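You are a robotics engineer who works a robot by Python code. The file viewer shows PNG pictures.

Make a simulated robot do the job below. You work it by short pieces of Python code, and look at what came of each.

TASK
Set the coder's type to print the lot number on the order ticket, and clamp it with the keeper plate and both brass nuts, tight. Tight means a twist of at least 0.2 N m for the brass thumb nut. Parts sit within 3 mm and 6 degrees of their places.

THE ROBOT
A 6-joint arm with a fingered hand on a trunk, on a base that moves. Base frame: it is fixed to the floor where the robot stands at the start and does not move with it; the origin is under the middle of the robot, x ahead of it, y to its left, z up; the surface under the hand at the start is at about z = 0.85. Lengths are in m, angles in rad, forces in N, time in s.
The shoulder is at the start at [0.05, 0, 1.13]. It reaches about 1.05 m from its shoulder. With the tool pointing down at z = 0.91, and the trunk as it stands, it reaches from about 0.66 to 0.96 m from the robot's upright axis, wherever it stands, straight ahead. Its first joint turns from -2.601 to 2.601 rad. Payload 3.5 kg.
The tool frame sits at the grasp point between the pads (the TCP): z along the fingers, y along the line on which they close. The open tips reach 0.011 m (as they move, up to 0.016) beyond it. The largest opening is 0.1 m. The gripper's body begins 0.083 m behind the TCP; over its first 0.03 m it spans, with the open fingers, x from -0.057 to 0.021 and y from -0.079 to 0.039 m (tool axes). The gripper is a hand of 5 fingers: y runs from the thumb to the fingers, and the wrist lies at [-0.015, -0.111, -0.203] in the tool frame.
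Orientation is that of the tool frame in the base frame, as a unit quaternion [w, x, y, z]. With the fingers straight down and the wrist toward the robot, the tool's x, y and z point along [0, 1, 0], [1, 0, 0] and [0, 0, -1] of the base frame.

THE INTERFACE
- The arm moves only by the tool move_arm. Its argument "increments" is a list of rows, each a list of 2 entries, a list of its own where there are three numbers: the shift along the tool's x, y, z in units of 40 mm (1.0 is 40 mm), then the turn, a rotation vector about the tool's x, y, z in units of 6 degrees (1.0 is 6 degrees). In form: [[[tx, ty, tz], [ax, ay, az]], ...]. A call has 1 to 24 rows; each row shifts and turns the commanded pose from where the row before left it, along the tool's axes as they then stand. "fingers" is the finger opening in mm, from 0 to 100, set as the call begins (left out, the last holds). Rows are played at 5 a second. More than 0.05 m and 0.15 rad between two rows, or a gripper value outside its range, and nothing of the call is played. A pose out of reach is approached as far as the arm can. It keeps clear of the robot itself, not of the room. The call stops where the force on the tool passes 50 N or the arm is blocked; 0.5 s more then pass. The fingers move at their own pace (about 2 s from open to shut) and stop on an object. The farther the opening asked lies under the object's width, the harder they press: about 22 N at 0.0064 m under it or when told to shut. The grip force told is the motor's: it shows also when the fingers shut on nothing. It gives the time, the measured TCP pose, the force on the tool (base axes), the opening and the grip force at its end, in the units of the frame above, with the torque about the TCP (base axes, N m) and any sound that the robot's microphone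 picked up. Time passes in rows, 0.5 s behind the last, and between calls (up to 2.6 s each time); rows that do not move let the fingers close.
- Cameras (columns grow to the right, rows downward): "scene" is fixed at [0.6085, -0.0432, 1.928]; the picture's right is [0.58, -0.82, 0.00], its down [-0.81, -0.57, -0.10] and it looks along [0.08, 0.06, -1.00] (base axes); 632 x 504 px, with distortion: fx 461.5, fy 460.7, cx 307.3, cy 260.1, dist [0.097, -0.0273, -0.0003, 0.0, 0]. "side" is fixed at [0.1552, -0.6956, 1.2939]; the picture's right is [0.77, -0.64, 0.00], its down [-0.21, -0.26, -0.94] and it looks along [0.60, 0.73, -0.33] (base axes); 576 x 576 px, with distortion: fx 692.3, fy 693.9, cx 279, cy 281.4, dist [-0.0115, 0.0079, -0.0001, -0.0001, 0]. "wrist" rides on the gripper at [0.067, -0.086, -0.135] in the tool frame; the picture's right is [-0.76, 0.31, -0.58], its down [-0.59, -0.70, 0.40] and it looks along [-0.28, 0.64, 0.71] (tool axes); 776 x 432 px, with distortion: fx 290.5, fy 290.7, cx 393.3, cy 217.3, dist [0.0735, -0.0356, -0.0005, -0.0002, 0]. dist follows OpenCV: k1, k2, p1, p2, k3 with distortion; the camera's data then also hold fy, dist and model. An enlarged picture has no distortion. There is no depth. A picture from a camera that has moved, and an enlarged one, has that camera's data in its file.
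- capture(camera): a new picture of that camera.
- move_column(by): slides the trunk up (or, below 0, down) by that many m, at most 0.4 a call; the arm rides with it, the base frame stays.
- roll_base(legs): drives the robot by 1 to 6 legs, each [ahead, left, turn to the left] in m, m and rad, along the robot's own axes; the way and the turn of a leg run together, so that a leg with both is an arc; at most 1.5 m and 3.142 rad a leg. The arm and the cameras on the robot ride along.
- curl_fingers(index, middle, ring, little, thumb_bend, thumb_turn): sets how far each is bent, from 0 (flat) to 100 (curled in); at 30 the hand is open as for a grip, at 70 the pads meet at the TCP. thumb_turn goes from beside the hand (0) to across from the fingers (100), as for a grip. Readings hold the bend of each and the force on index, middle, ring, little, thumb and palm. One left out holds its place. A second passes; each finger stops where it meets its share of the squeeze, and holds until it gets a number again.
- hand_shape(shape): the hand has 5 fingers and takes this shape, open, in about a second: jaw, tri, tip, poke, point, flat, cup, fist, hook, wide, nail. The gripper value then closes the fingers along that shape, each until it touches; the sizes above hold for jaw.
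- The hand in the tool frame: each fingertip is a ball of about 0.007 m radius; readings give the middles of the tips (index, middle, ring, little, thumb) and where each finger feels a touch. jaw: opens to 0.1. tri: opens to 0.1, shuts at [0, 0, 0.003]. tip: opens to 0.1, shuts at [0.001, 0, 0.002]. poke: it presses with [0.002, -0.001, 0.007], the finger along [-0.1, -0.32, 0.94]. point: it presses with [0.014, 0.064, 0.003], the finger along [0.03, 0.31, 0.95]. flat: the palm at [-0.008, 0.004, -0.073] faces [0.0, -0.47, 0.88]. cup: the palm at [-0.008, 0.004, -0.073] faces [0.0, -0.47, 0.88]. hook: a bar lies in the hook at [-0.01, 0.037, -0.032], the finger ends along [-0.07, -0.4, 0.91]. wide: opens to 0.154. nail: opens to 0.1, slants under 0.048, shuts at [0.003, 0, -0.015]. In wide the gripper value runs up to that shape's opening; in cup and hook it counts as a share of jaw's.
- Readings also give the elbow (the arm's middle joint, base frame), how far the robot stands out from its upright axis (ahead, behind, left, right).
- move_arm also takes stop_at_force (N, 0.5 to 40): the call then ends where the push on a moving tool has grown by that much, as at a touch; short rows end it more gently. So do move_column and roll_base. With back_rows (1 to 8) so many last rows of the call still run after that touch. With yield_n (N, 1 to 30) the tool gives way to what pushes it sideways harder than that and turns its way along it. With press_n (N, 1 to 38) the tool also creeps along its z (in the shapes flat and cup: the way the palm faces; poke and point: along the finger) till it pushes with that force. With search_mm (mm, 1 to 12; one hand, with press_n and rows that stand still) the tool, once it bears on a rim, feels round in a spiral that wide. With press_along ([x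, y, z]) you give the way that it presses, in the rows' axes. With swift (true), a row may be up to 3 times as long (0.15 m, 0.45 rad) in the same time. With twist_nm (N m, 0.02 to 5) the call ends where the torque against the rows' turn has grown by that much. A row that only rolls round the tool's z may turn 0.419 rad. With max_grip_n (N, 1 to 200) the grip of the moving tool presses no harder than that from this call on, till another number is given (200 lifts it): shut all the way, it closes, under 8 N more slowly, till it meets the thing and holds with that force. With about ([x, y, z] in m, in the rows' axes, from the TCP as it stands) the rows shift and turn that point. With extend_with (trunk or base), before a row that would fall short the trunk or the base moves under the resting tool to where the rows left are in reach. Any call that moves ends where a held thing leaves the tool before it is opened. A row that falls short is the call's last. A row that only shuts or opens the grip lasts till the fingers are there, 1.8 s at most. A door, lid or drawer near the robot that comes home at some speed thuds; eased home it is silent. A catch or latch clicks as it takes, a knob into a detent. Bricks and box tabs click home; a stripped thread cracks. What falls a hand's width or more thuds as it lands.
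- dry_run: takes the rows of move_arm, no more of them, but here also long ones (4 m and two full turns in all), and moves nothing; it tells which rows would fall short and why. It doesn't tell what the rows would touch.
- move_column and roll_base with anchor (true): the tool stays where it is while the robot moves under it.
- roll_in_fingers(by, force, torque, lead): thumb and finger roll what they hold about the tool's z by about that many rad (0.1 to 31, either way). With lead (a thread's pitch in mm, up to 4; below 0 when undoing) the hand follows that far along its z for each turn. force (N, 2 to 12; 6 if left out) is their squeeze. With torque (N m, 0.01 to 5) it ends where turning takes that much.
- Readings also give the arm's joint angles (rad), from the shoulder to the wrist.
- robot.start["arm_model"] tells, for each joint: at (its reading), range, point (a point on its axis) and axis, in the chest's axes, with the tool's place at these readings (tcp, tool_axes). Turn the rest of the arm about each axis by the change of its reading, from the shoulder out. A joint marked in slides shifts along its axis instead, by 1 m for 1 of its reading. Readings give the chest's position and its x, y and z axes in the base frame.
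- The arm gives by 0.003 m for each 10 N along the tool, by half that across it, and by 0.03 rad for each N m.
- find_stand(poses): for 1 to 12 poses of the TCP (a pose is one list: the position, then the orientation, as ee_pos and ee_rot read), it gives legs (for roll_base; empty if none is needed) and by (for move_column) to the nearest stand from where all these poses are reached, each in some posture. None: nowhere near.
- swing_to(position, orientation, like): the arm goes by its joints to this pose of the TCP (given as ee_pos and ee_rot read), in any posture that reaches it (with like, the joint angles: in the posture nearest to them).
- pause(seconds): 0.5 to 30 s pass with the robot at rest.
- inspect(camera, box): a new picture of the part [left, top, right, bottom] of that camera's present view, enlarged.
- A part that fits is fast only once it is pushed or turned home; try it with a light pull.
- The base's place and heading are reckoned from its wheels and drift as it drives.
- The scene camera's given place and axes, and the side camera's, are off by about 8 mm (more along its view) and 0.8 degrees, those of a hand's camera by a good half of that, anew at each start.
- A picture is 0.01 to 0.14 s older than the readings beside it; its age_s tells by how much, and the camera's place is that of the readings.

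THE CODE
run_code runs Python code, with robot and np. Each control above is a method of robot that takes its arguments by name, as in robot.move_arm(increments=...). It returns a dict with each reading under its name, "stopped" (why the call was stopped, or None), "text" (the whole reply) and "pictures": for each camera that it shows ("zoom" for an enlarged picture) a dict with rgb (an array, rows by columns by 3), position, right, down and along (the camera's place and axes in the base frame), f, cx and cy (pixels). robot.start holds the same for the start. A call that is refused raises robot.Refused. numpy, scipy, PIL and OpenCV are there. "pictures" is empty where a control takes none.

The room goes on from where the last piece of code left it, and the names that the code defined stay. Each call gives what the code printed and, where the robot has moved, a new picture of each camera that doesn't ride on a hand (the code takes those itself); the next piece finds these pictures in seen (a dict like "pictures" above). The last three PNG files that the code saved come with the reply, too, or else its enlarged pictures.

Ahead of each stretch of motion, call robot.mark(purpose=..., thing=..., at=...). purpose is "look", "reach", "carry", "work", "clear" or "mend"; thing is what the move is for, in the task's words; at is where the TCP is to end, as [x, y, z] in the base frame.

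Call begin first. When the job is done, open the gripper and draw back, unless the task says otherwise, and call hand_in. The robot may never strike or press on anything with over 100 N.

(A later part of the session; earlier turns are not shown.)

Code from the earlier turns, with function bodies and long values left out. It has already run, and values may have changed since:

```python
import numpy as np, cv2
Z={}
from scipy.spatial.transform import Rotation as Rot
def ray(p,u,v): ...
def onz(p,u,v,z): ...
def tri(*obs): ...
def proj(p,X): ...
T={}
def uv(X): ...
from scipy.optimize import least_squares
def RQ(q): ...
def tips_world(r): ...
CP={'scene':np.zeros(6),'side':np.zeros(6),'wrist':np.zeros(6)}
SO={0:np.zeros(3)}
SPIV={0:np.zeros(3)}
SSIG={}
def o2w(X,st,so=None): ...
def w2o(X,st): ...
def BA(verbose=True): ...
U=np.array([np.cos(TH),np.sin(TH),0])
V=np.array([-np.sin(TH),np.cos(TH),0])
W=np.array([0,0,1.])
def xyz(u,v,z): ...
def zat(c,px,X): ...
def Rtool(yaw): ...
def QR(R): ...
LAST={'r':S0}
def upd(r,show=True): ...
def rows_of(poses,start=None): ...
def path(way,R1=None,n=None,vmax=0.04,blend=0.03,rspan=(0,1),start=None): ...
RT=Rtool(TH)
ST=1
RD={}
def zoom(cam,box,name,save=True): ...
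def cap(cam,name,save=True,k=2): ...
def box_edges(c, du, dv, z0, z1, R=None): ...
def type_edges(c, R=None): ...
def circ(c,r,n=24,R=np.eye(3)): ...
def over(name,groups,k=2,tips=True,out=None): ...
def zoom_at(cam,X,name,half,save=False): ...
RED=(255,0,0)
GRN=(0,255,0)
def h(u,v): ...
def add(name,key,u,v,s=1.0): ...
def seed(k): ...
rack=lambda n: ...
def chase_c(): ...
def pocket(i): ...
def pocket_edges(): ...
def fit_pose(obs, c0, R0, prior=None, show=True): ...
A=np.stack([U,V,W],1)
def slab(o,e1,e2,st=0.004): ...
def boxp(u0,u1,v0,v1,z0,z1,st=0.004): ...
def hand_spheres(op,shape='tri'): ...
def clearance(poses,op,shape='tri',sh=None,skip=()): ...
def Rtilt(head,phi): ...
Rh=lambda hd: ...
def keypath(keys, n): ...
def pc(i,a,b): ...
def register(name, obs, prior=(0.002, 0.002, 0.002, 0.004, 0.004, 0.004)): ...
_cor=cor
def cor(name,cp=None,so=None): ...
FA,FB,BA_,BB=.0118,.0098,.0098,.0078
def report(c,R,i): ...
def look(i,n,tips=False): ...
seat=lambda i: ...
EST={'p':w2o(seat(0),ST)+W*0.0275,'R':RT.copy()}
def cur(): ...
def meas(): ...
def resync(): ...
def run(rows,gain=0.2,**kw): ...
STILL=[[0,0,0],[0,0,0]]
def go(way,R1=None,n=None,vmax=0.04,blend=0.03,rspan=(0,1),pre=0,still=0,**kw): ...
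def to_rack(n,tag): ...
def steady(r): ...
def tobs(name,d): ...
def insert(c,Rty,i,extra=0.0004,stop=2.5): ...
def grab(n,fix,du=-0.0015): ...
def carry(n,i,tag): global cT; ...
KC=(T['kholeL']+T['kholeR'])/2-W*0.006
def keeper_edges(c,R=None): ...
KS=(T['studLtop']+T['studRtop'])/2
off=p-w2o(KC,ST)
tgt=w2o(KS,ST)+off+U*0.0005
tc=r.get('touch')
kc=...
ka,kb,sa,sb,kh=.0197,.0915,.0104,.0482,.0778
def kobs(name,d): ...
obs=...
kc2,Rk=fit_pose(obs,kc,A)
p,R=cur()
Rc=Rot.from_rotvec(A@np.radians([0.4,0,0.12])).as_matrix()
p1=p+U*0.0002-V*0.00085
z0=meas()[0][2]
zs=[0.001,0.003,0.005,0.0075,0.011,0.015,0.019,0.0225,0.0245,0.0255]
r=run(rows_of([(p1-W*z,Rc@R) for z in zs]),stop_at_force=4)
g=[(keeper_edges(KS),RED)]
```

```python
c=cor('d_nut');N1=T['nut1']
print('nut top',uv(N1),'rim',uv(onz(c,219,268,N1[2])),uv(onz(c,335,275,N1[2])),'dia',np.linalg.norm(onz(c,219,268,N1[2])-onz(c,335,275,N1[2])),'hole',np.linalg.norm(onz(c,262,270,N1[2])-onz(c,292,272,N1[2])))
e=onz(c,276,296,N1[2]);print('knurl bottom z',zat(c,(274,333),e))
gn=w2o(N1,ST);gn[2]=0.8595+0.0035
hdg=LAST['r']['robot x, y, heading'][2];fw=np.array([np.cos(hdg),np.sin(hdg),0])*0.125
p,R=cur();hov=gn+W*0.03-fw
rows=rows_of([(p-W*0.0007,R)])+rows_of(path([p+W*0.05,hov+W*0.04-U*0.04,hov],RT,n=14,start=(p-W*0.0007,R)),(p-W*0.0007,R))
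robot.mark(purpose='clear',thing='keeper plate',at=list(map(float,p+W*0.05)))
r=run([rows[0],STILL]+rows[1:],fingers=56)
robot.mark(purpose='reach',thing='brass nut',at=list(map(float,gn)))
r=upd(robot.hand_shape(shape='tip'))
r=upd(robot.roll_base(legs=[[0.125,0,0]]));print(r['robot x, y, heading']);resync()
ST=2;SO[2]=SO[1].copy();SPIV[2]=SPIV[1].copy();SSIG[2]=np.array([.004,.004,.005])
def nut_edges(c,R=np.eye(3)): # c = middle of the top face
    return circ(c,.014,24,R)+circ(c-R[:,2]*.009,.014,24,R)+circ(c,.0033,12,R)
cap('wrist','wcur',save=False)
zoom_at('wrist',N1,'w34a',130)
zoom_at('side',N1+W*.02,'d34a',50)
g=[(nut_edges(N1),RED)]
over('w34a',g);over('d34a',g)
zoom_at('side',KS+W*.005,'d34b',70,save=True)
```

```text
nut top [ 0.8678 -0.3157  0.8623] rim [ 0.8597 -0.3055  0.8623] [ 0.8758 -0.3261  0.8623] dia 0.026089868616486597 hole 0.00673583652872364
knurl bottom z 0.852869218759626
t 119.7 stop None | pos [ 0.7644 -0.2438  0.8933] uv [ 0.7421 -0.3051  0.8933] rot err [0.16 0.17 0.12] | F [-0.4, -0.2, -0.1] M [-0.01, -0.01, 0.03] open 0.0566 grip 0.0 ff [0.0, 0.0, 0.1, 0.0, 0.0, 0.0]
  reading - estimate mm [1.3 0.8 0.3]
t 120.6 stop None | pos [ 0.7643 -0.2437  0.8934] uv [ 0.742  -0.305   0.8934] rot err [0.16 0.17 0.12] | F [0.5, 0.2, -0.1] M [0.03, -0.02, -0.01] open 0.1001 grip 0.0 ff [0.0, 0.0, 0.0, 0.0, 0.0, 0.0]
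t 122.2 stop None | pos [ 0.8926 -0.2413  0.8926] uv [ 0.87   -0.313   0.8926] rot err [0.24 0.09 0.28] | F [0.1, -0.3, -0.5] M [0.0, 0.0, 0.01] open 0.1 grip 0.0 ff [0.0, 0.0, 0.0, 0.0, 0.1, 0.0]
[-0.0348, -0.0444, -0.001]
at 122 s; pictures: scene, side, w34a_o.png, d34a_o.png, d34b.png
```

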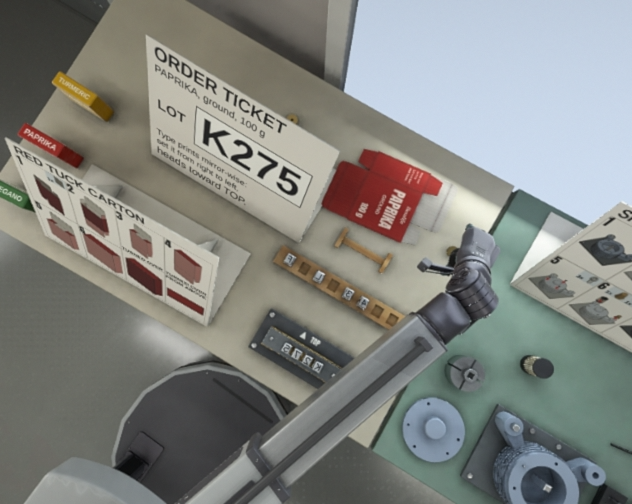

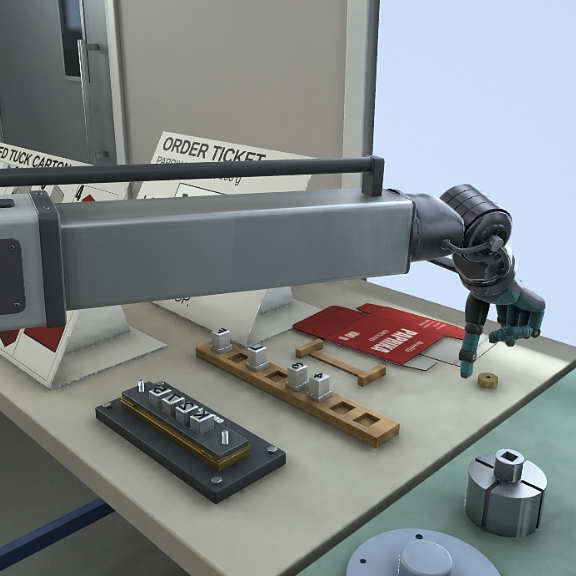

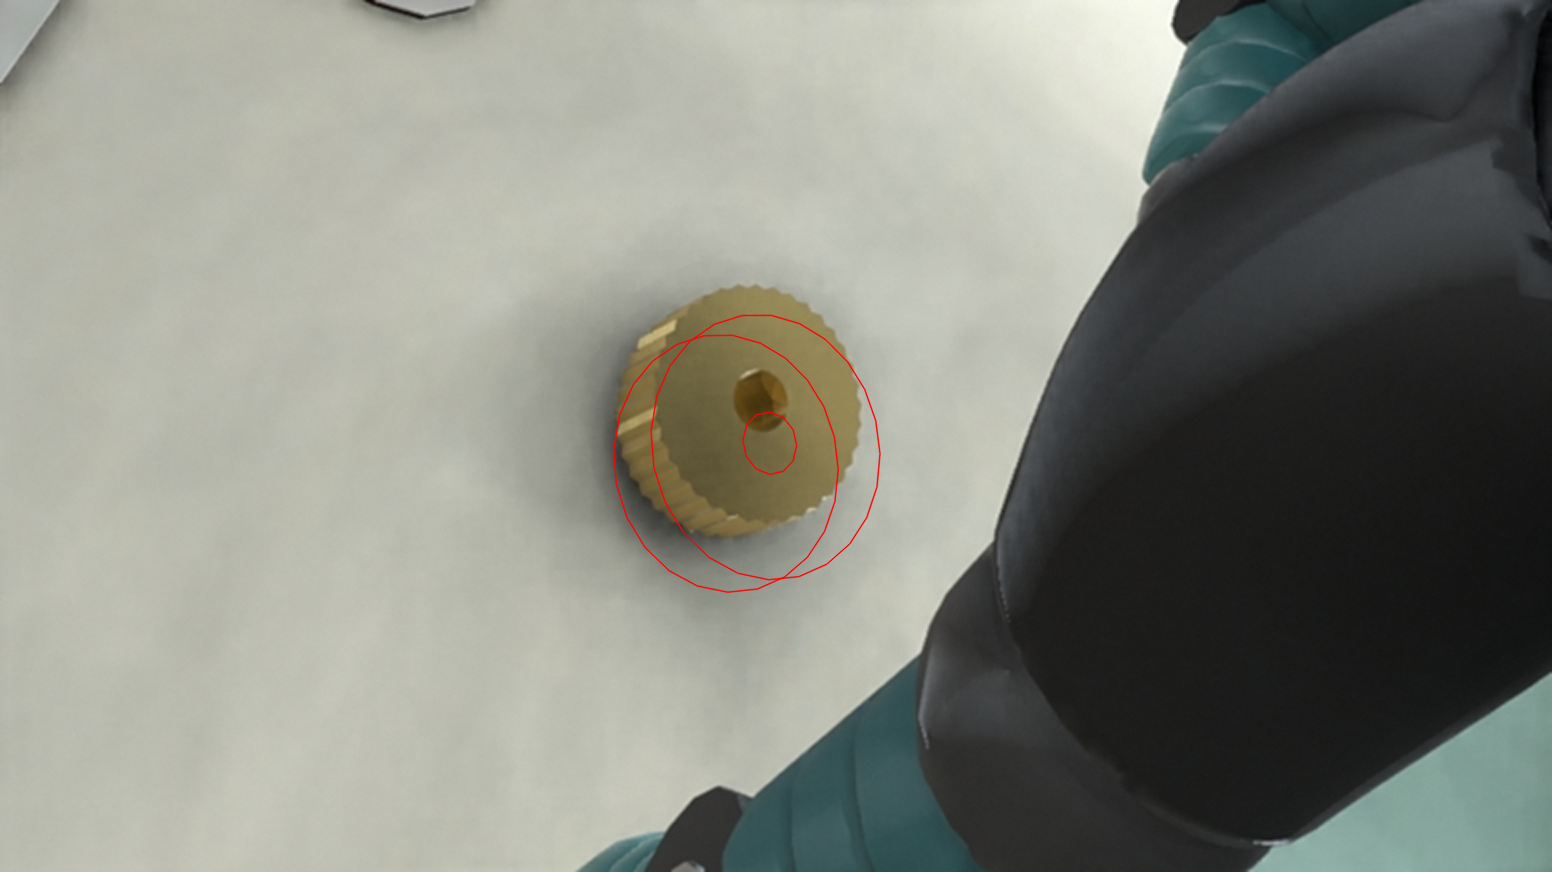

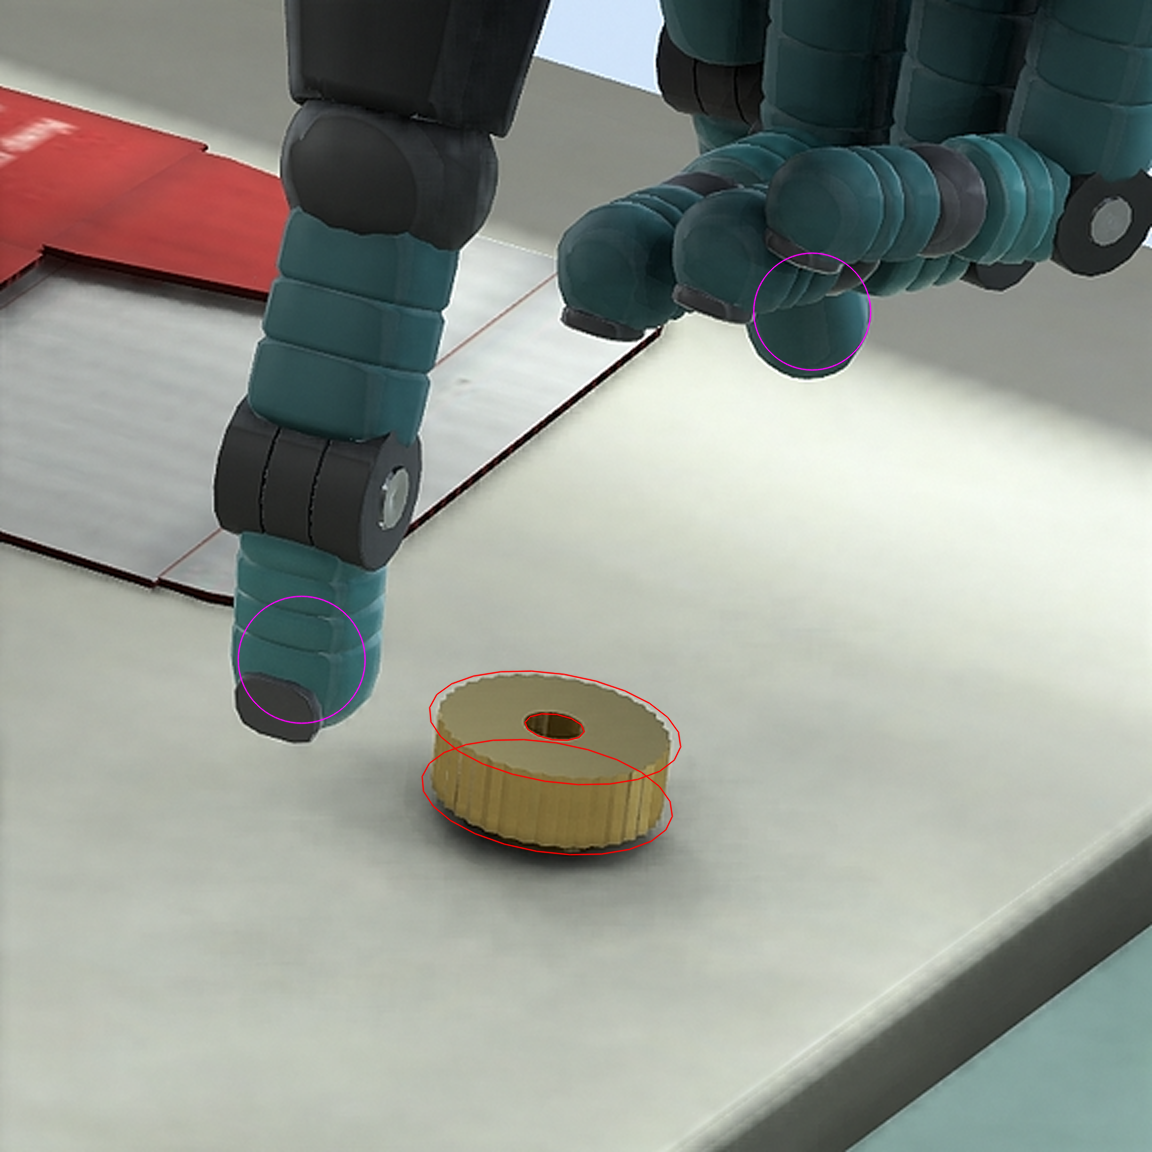

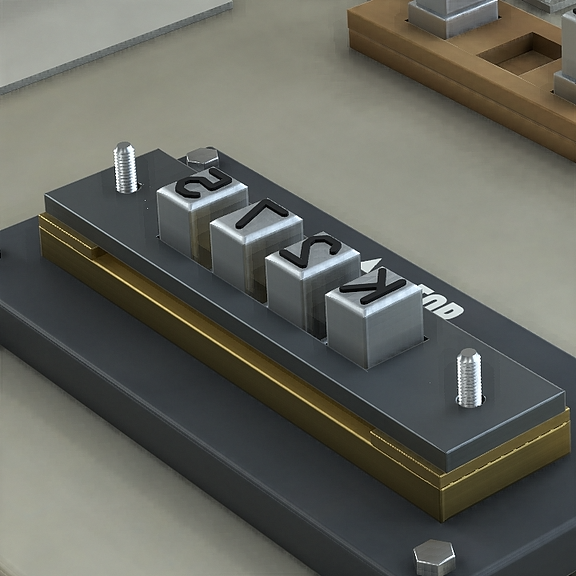

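```python
def hand_fix(wname,wobs,dname=None,dobs=(),zs=0.001):
    # true hand place minus reading, from known world points in the wrist picture and the tips in the side picture
    cw=_cor(wname);tw_=tips_world(RD[wname])
    def f(x):
        r=[(proj(cw,X-x)[0]-px)/1.0 for X,px in wobs]
        r+=[(proj(cor(dname),o2w(tw_[i],ST)+x)[0]-px)/3.0 for i,px in dobs]
        return np.r_[np.concatenate(r),x/np.array([.01,.01,zs])]
    s=least_squares(f,np.zeros(3),x_scale=.001);print('hand fix mm',(1000*A.T@s.x).round(2),s.fun.round(1));return s.x
d=hand_fix('w34a',[(N1,h(761,401))],'d34a',[(0,h(808,319)),(4,h(307,661))])
SO[2][:2]+=d[:2];EST['p'][2]+=d[2]
gn=w2o(N1,ST);gn[2]=0.859+0.0035
r=go([gn+W*0.012,gn],RT,n=7,fingers=42,max_grip_n=6,stop_at_force=4);print(r['fingertips'])
def nut_edges(c,R=np.eye(3)):
    return circ(c,.013,24,R)+circ(c-R[:,2]*.0094,.013,24,R)+circ(c,.0033,12,R)
cap('wrist','wcur',save=False)
zoom_at('wrist',N1,'w35a',100)
zoom_at('side',N1+W*.005,'d35a',48)
g=[(nut_edges(N1),RED)]
over('w35a',g);over('d35a',g)
```

```text
hand fix mm [-4.03 -2.35  1.24] [ 0.1  0.2  1.1 -0.2 -0.9  1.2 -0.4 -0.3  1.2]
t 124.2 stop None | pos [ 0.89   -0.2412  0.8621] uv [ 0.8675 -0.3127  0.8621] rot err [0.24 0.09 0.28] | F [-0.3, 0.1, 0.6] M [-0.01, 0.03, 0.01] open 0.0427 grip 2.7 ff [0.0, 0.0, 0.0, 0.1, 0.0, 0.0]
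  reading - estimate mm [-1.9  1.5 -0.4]
[[-0.0001, 0.0255, 0.0041], [-0.0082, -0.0123, -0.0321], [-0.0238, -0.0165, -0.0413], [-0.0333, -0.0164, -0.0506], [0.0, -0.0281, 0.0019]]
at 124 s; pictures: scene, side, w35a_o.png, d35a_o.png
```

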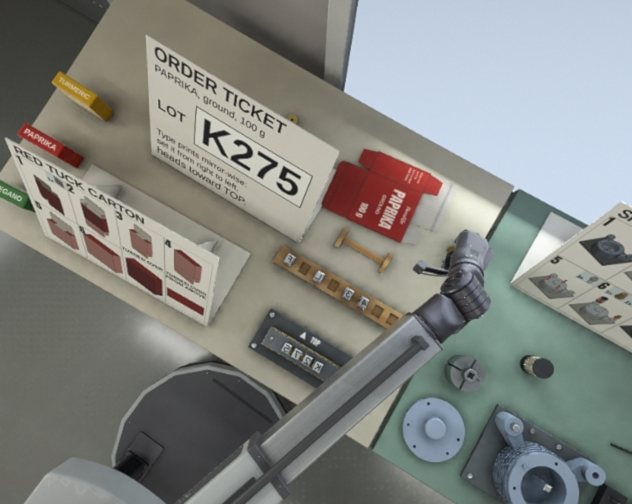

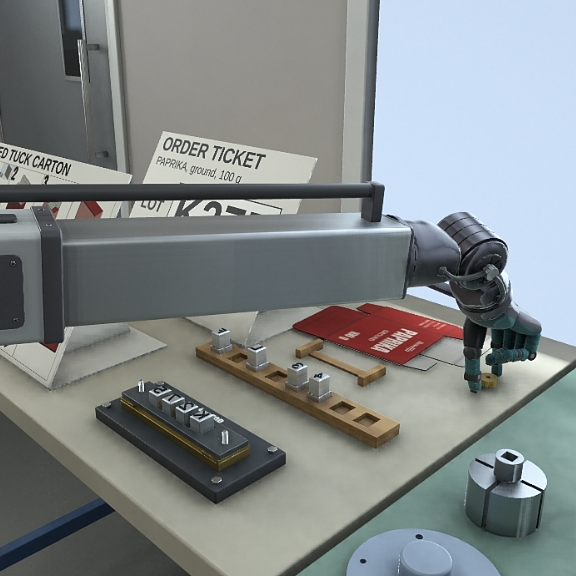

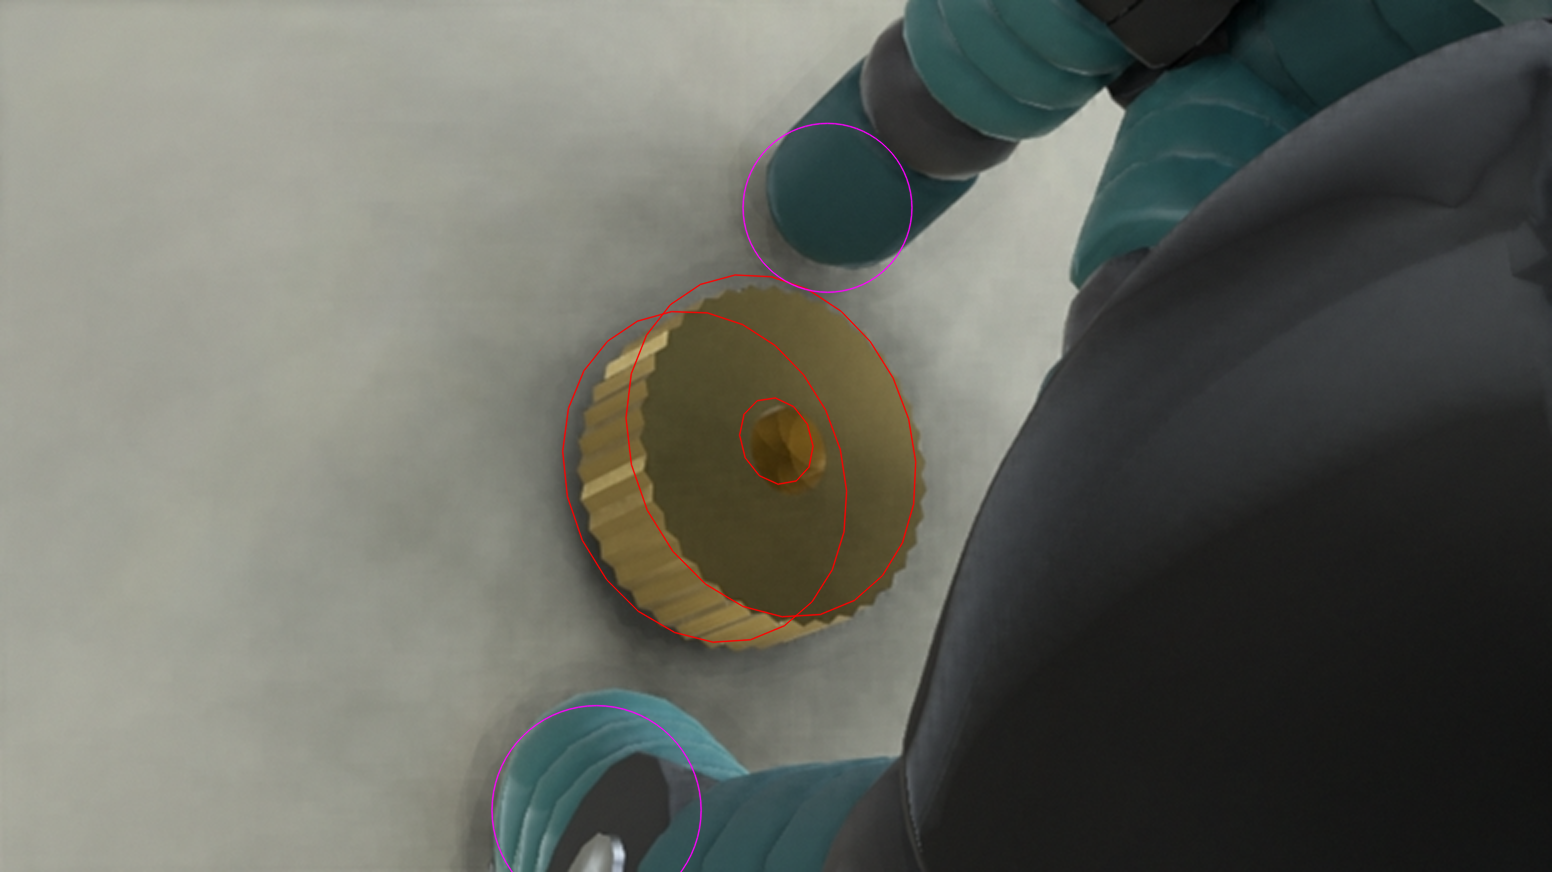

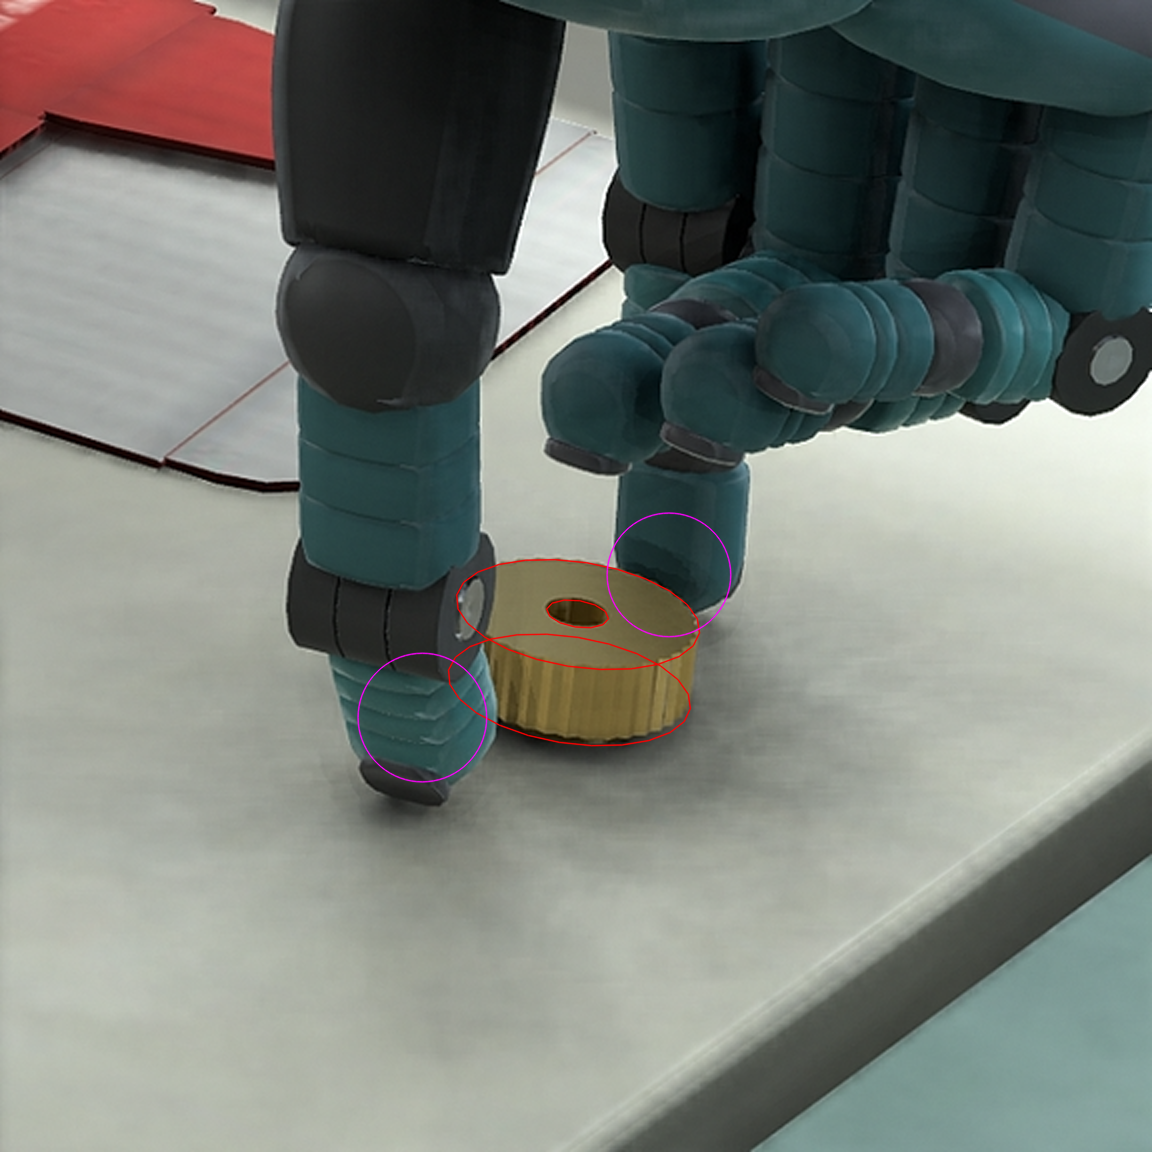

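```python
register('w35a',[(N1,*h(788,448))],prior=(.002,.002,.001,.0005,.0005,.0005))
ti,e1=tri((cor('w35a'),*h(850,186)),(cor('d35a'),*h(681,556)));tt,e2=tri((cor('w35a'),*h(604,792)),(cor('d35a'),*h(425,712)))
print('index',1000*A.T@(ti-N1),e1,'thumb',1000*A.T@(tt-N1),e2)
def tool_cam(name):
    c=_cor(name);p=Z[name];R0=np.stack([p['right'],p['down'],p['along']],1);U_,_,Vt=np.linalg.svd(R0);R0=U_@Vt
    return c
# the hand camera's place in the tool frame, with my calibration
Rs_=[];ps_=[]
for n in Z:
    if n[0]=='w' and n in RD:
        p=Z[n];R=RQ(RD[n]['ee_rot']);Rs_.append(R.T@np.stack([p['right'],p['down'],p['along']],1));ps_.append(R.T@(p['position']-RD[n]['ee_pos']))
Rn=Rot.from_matrix(np.array(Rs_)).mean().as_matrix();pn=np.median(ps_,0);print(pn,np.std(ps_,0))
def tcam(name):
    x=CP['wrist'];R=Rn@Rot.from_rotvec(x[3:]).as_matrix();q={k:v for k,v in Z[name].items() if k!='rgb'}
    q.update(position=pn+Rn@x[:3],right=R[:,0],down=R[:,1],along=R[:,2]);return q
for z in(0,.0005,.001,.002): print('nut top in the tool frame',1000*onz(tcam('w35a'),*h(788,448),z))
print('index in the tool frame',1000*onz(tcam('w35a'),*h(850,186),.0037),'thumb',1000*onz(tcam('w35a'),*h(604,792),.003))
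```

```text
w35a fix [-0.      0.0011 -0.0001  0.      0.     -0.    ] res [-0. -0.]
index [26.1967  1.7437 -3.2282] [0.0003, 0.0003] thumb [-28.3751   2.105   -2.4593] [0.0002, 0.0002]
[ 0.0661 -0.0852 -0.1353] [0.0008 0.0007 0.0008]
nut top in the tool frame [-1.8743  0.4557  0.    ]
nut top in the tool frame [-2.1124  0.7598  0.5   ]
nut top in the tool frame [-2.3505  1.0638  1.    ]
nut top in the tool frame [-2.8266  1.6719  2.    ]
index in the tool frame [-0.3217 26.7213  3.7   ] thumb [  0.3206 -27.7944   3.    ]
at 124 s; pictures: none, as the robot has not moved
```

```python
p,R=cur()
r=run(rows_of([(p-V*0.0019+U*0.0004-W*0.0007,R)])+[STILL]*5,fingers=0,max_grip_n=6);print(r['fingertips'],r.get('touch'),r.get('mean force'))
cap('wrist','wcur',save=False)
zoom_at('wrist',N1,'w36a',100)
zoom_at('side',N1+W*.005,'d36a',48)
over('w36a',g);over('d36a',g)
```

```text
t 125.8 stop None | pos [ 0.892  -0.244   0.8628] uv [ 0.8692 -0.3157  0.8628] rot err [0.24 0.09 0.28] | F [1.0, 0.4, 0.5] M [-0.05, 0.0, 0.0] open 0.0245 grip 5.9 ff [5.3, 0.1, 0.0, 0.0, 5.3, 0.0]
  reading - estimate mm [-0.1  0.1  1.1]
[[0.0008, 0.0174, 0.003], [-0.0094, -0.0153, -0.0392], [-0.0237, -0.0178, -0.0474], [-0.0317, -0.0169, -0.0565], [0.0, -0.0189, 0.0017]] [[0.0011, 0.0122, 0.0029], None, None, None, [-0.0001, -0.0124, 0.0027]] [0.11, 0.04, 0.07]
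at 126 s; pictures: scene, side, w36a_o.png, d36a_o.png
```

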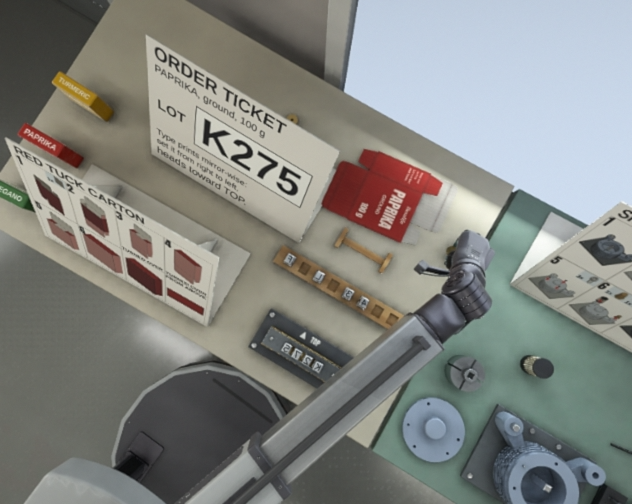

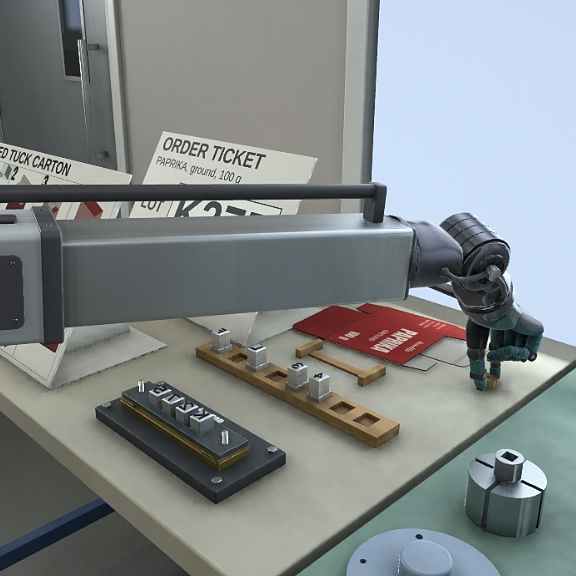

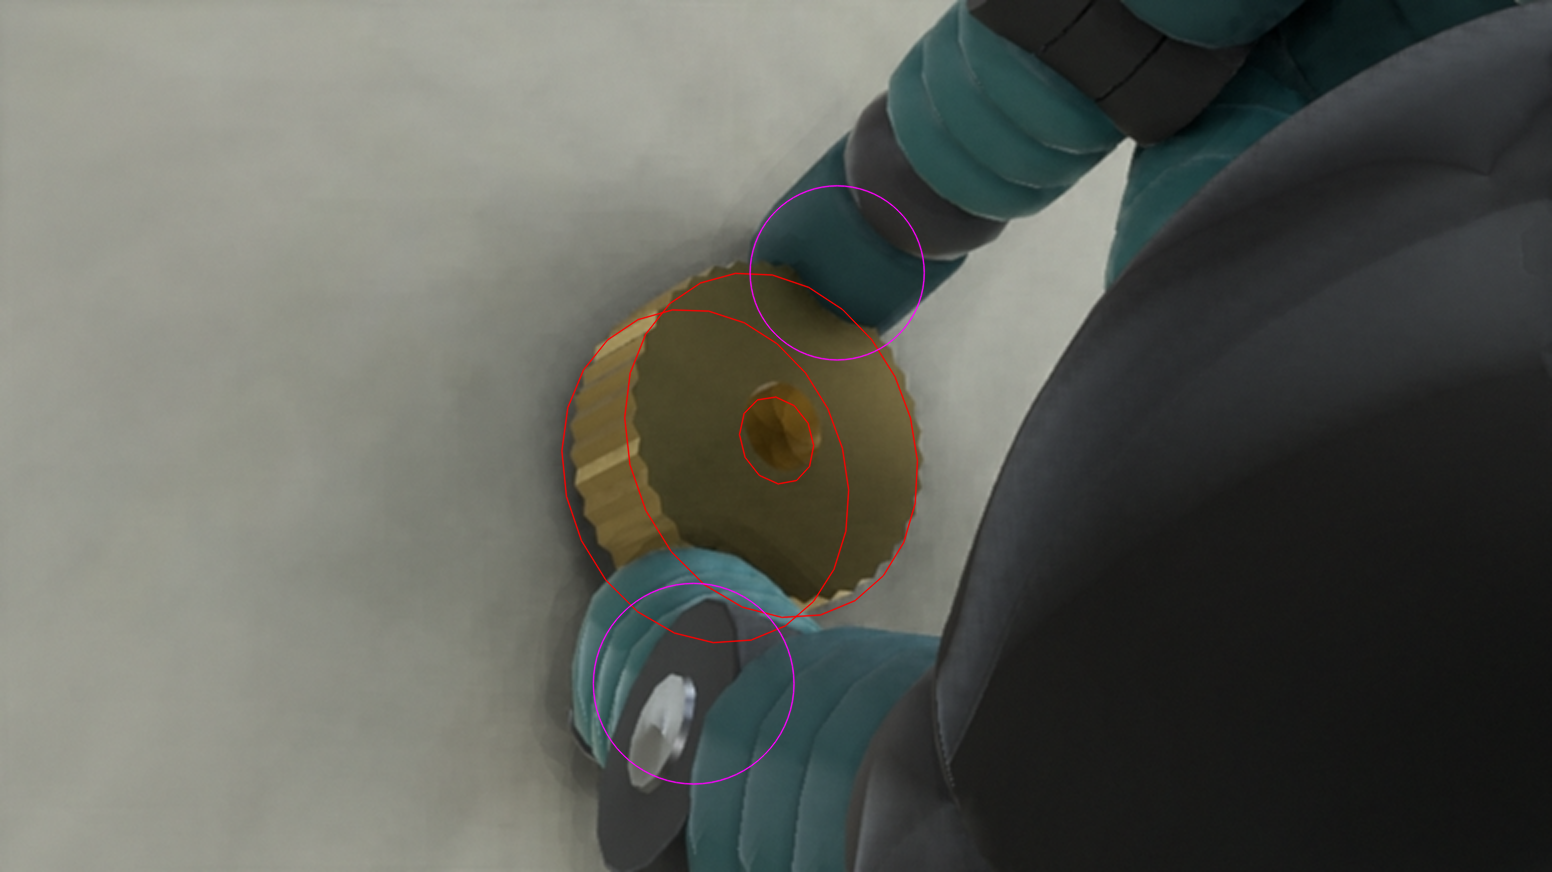

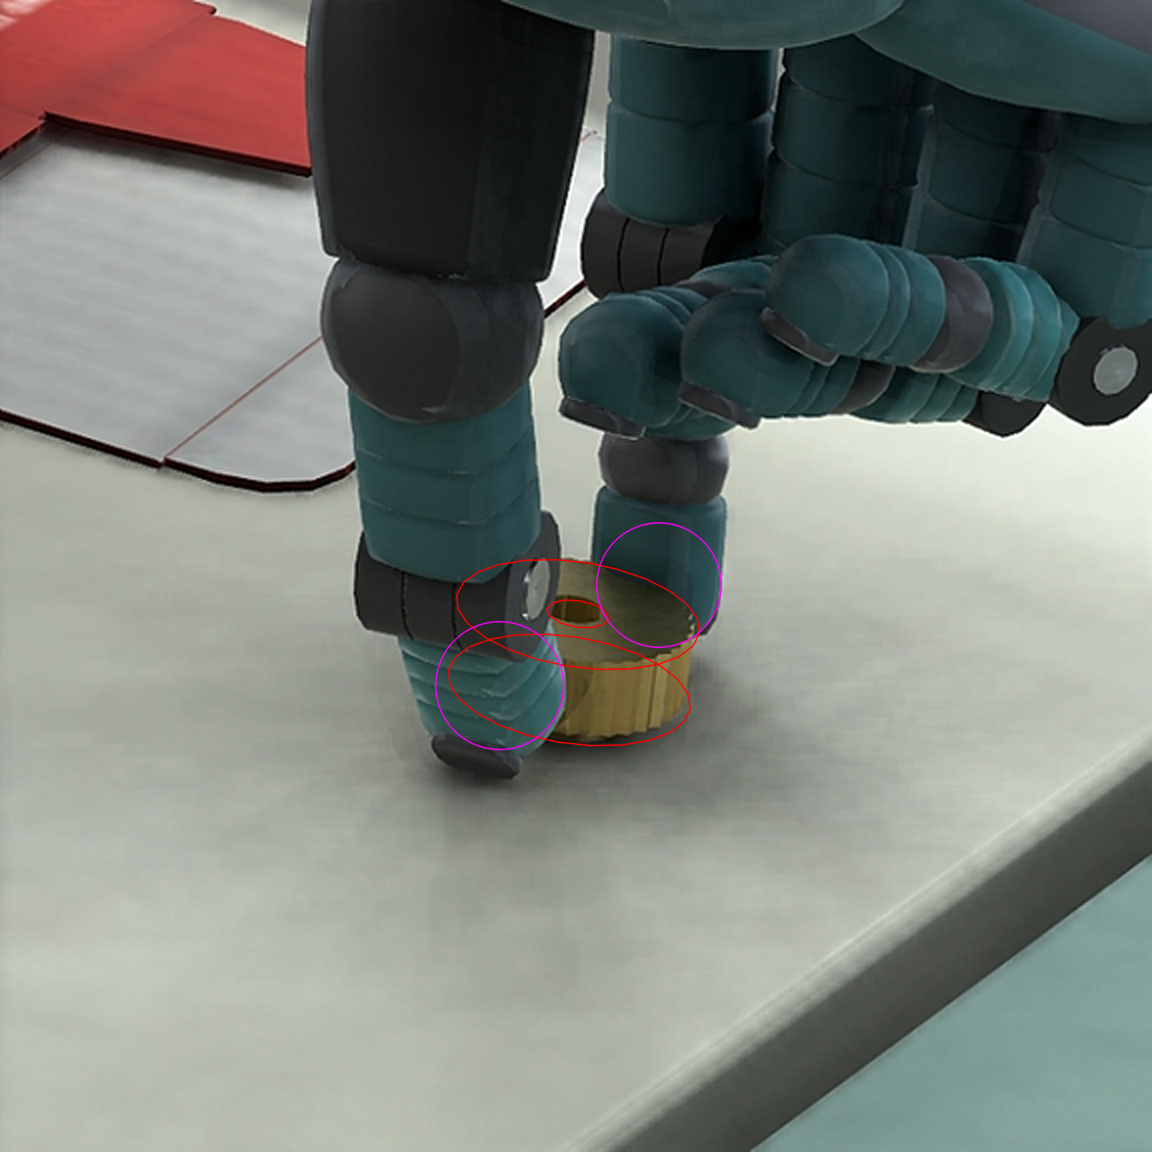

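```python
print('nut in tool',1000*onz(tcam('w36a'),*h(783,426),-0.0003))
SR=T['studRtop'].copy();SL=T['studLtop'].copy()
for s_ in(SR,SL): s_-=U*0.0002
p,R=cur();hov=w2o(SR,ST)+W*0.021
robot.mark(purpose='carry',thing='brass nut',at=list(map(float,w2o(SR,ST)+W*0.01)))
hdg=LAST['r']['robot x, y, heading'][2];fw=np.array([np.cos(hdg),np.sin(hdg),0])*0.125
r=go([p+W*0.062,hov+fw],RT,n=14,blend=0.04);print(r['fingertips'],r.get('touch'))
if steady(r):
    r=upd(robot.roll_base(legs=[[-0.125,0,0]]));print(r['robot x, y, heading'],r['fingertips'],r.get('touch'));resync()
    ST=3;SO[3]=SO[2].copy();SPIV[3]=SPIV[1].copy();SSIG[3]=np.array([.004,.004,.005])
    cap('wrist','wcur',save=False)
    zoom_at('wrist',SR+W*.006,'w37a',130)
    zoom_at('side',SR+W*.008,'d37a',48)
    def stud_edges(S): return circ(S,.002,12)+circ(S-W*.001,.003,12)+circ(S-W*.0135,.003,12)
    def fixed_edges(): return stud_edges(SR)+stud_edges(SL)+sum([box_edges(seat(i),.02,.016,.035,.035) for i in range(4)],[])+box_edges(KS,.0395,.1835,.006,.006)
    g=[(nut_edges(o2w(meas()[0],ST)),RED),(fixed_edges(),GRN)]
    over('w37a',g,tips=False);over('d37a',g,tips=False)
```

```text
nut in tool [ 0.7176 -0.3504 -0.3   ]
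t 129.2 stop None | pos [ 0.6377 -0.174   0.9221] uv [ 0.6215 -0.2252  0.9221] rot err [-0.25  0.07 -0.2 ] | F [-1.3, -0.2, -0.1] M [0.01, 0.0, 0.0] open 0.0262 grip 5.7 ff [5.1, 0.1, 0.0, 0.0, 5.1, 0.0]
  reading - estimate mm [0.2 1.7 0.6]
[[0.0008, 0.0174, 0.003], [-0.0084, -0.0154, -0.0484], [-0.0232, -0.0188, -0.0552], [-0.032, -0.0175, -0.0631], [-0.0002, -0.0189, 0.003]] [[0.001, 0.0127, 0.0033], None, None, None, [0.0, -0.013, 0.0029]]
t 130.7 stop None | pos [ 0.5108 -0.1735  0.9229] uv [ 0.495  -0.2144  0.9229] rot err [-0.25  0.07 -0.2 ] | F [0.3, 0.4, -0.7] M [-0.01, 0.01, 0.03] open 0.0262 grip 6.6 ff [5.1, 0.0, 0.0, 0.0, 5.2, 0.0]
[-0.1578, -0.0511, -0.002] [[0.0008, 0.0174, 0.003], [-0.0084, -0.0154, -0.0484], [-0.0232, -0.0188, -0.0552], [-0.032, -0.0175, -0.0631], [-0.0002, -0.0189, 0.003]] [[0.0001, 0.0113, 0.0035], None, None, None, [0.0003, -0.0125, 0.0037]]
at 131 s; pictures: scene, side, w37a_o.png, d37a_o.png
```

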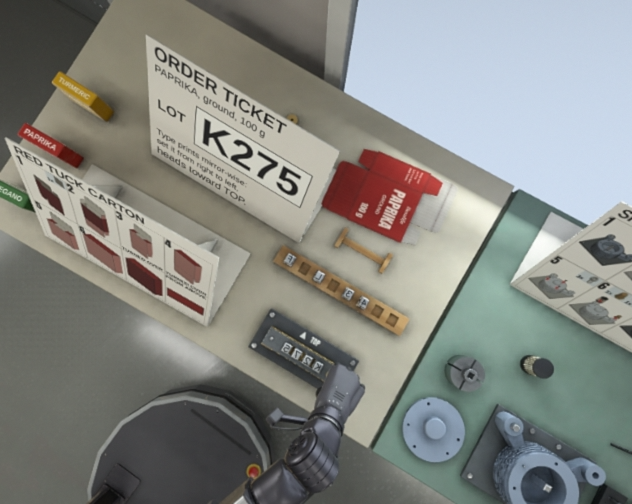

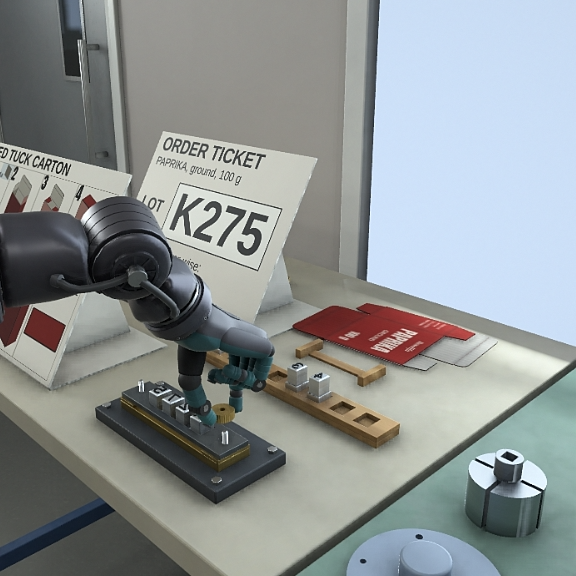

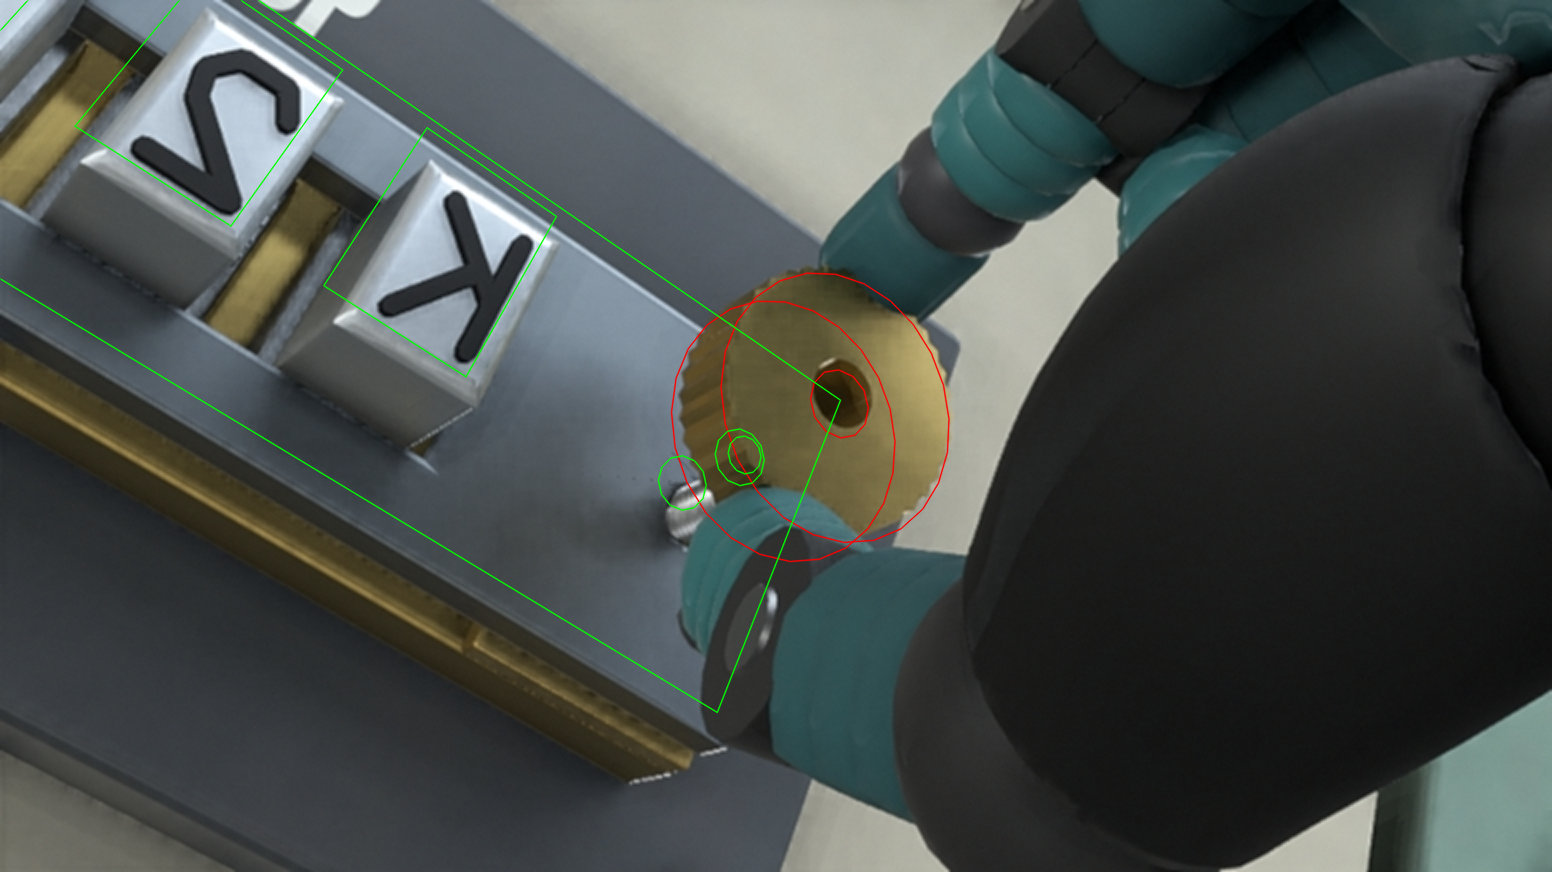

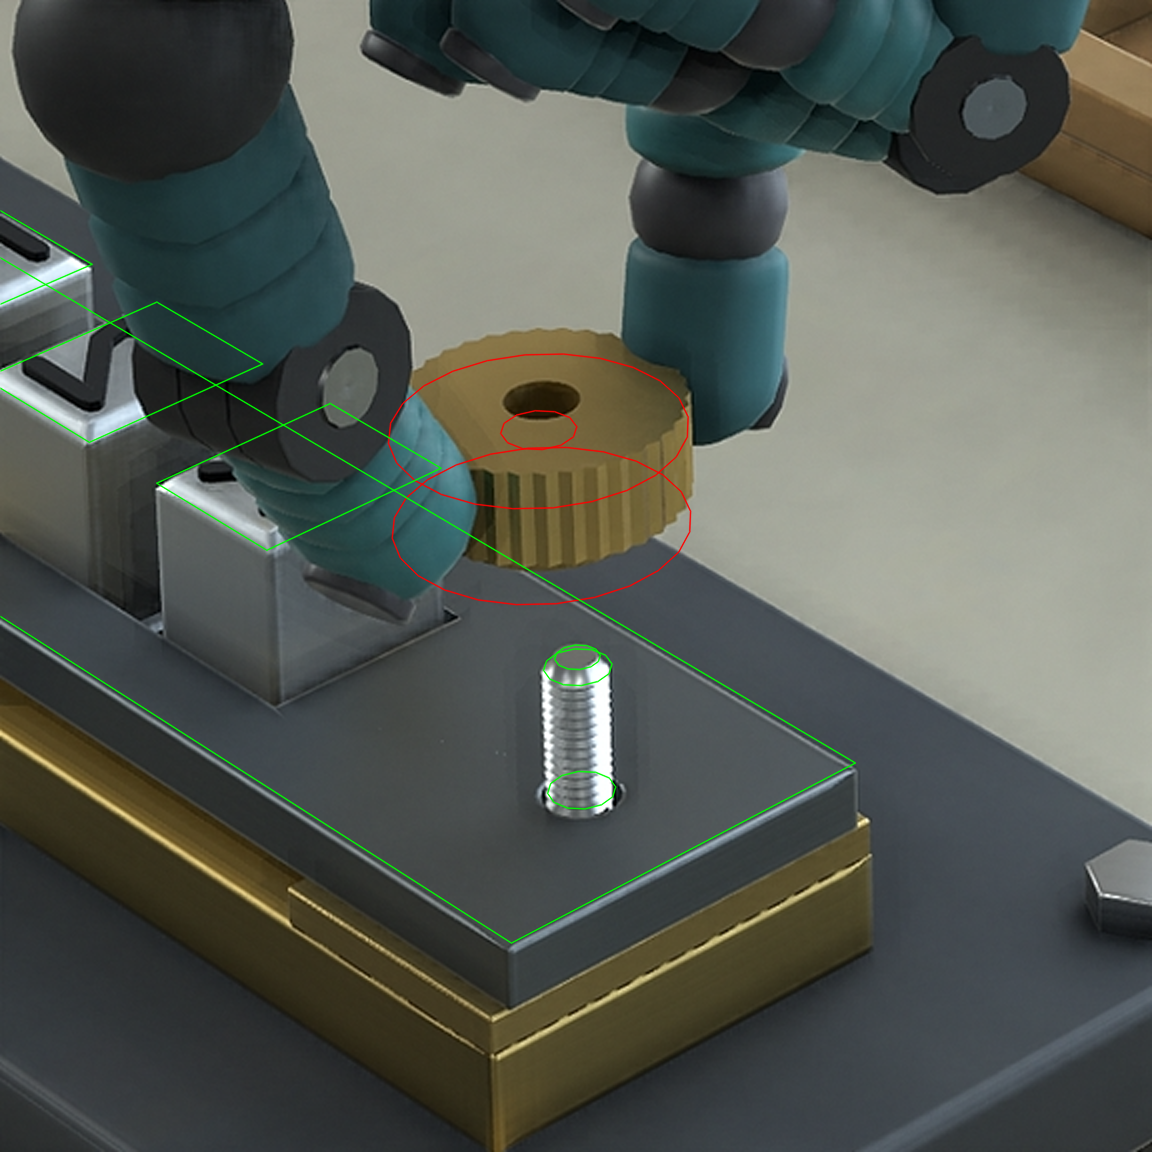

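```python
def tcorn(i,a,b): return seat(i)+A@np.array([a*BA_,b*BB,.0347])
register('w37a',[(tcorn(0,1,1),*h(431,160)),(tcorn(0,-1,1),*h(333,321)),(tcorn(0,1,-1),*h(557,241)),(tcorn(0,-1,-1),*h(476,408)),(tcorn(1,1,1),*h(210,8)),(tcorn(1,-1,1),*h(79,160)),(tcorn(1,1,-1),*h(343,101)),(tcorn(1,-1,-1),*h(238,257)),(T['brassNR'],*h(691,765)),(np.r_[SR[:2],.8866],*h(690,516))],prior=(.006,.006,.0015,.003,.003,.004))
n0,e=tri((cor('w37a'),*h(842,393)),(cor('d37a'),*h(541,400)));print('nut top - stud top mm',1000*A.T@(n0-SR),e)
from scipy.ndimage import map_coordinates,gaussian_filter
def fit_nut(names,c0,R0=np.eye(3),rad=.0127,th=.0094):
    c=c0.copy();R=R0.copy();ims={n:gaussian_filter(Z[n]['rgb'].astype(float),(1.2,1.2,0)) for n in names}
    for it,sr in enumerate((7,5,4,3)):
        O=[]
        for n in names:
            cam=cor(n);im=ims[n]
            for r_,z_,kind in((rad,0,'top'),(rad,-th,'bot'),(.0033,0,'hole')):
                for a in np.linspace(0,2*np.pi,72 if r_>.01 else 24,endpoint=False):
                    L=np.array([r_*np.cos(a),r_*np.sin(a),z_]);X=c+R@L;nr=R@np.array([np.cos(a),np.sin(a),0])
                    front=nr@(cam['position']-X)>0
                    if kind=='bot' and not front: continue
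                    if kind=='top' and front: continue
                    u=proj(cam,X)[0];t=proj(cam,X+1e-4*R@np.array([-np.sin(a),np.cos(a),0]))[0]-u;t/=np.linalg.norm(t);nn=np.array([t[1],-t[0]])
                    s=np.arange(-sr-2,sr+2.01,.5);P=u+s[:,None]*nn
                    col=np.stack([map_coordinates(im[...,k],[P[:,1],P[:,0]],order=1,mode='nearest') for k in range(3)],1)
                    if np.any((col[:,1]-col[:,0]>12)&(col[:,2]-col[:,0]>12)&(abs(col[:,1]-col[:,2])<14)): continue
                    yel=(col[:,0]-col[:,2])/(col.sum(1)+30)
                    if kind!='hole' and max(yel[0],yel[-1])<0.1: continue
                    gr=np.linalg.norm(np.gradient(col,axis=0),axis=1) if kind=='hole' else np.abs(np.gradient(yel))*400
                    j=4+np.argmax(gr[4:-4])
                    if gr[j]>2: O.append((cam,L,P[j],nn))
        def f(x):
            Rx=Rot.from_rotvec([x[3],x[4],0]).as_matrix()@R
            return np.array([(proj(cam,c+x[:3]+Rx@L)[0]-q)@nn for cam,L,q,nn in O])
        s=least_squares(f,np.zeros(5),x_scale=[.001]*3+[.05]*2,loss='cauchy',f_scale=1.2)
        c=c+s.x[:3];R=Rot.from_rotvec([s.x[3],s.x[4],0]).as_matrix()@R
    print(len(O),'pts, median res',np.median(np.abs(s.fun)).round(2),'axis (u,v) deg',np.degrees((A.T@R[:,2])[:2]).round(2));return c,R
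n1,Rn1=fit_nut(['w37a','d37a'],n0)
print('nut top',1000*A.T@(n1-SR),'nut bottom',1000*A.T@(n1-Rn1[:,2]*.0115-SR))
g=[(nut_edges(n1,Rn1),RED),(fixed_edges(),GRN)]
over('w37a',g,tips=False);over('d37a',g,tips=False)
```

```text
w37a fix [ 0.0024  0.0024 -0.0006  0.0016 -0.001  -0.0038] res [ 1.3  0.1  0.  -1.   2.   2.5 -1.6 -0.5 -2.  -0.5  1.6  0.5  0.9 -0.2 -1.2  0.3 -1.1  1.   0.2 -2.4]
nut top - stud top mm [ 1.0634  5.1164 23.0478] [0.0, 0.0]
126 pts, median res 0.5 axis (u,v) deg [0.74 1.66]
nut top [ 1.0549  5.1623 23.0917] nut bottom [ 0.9066  4.8296 11.5975]
at 131 s; pictures: w37a_o.png, d37a_o.png
```

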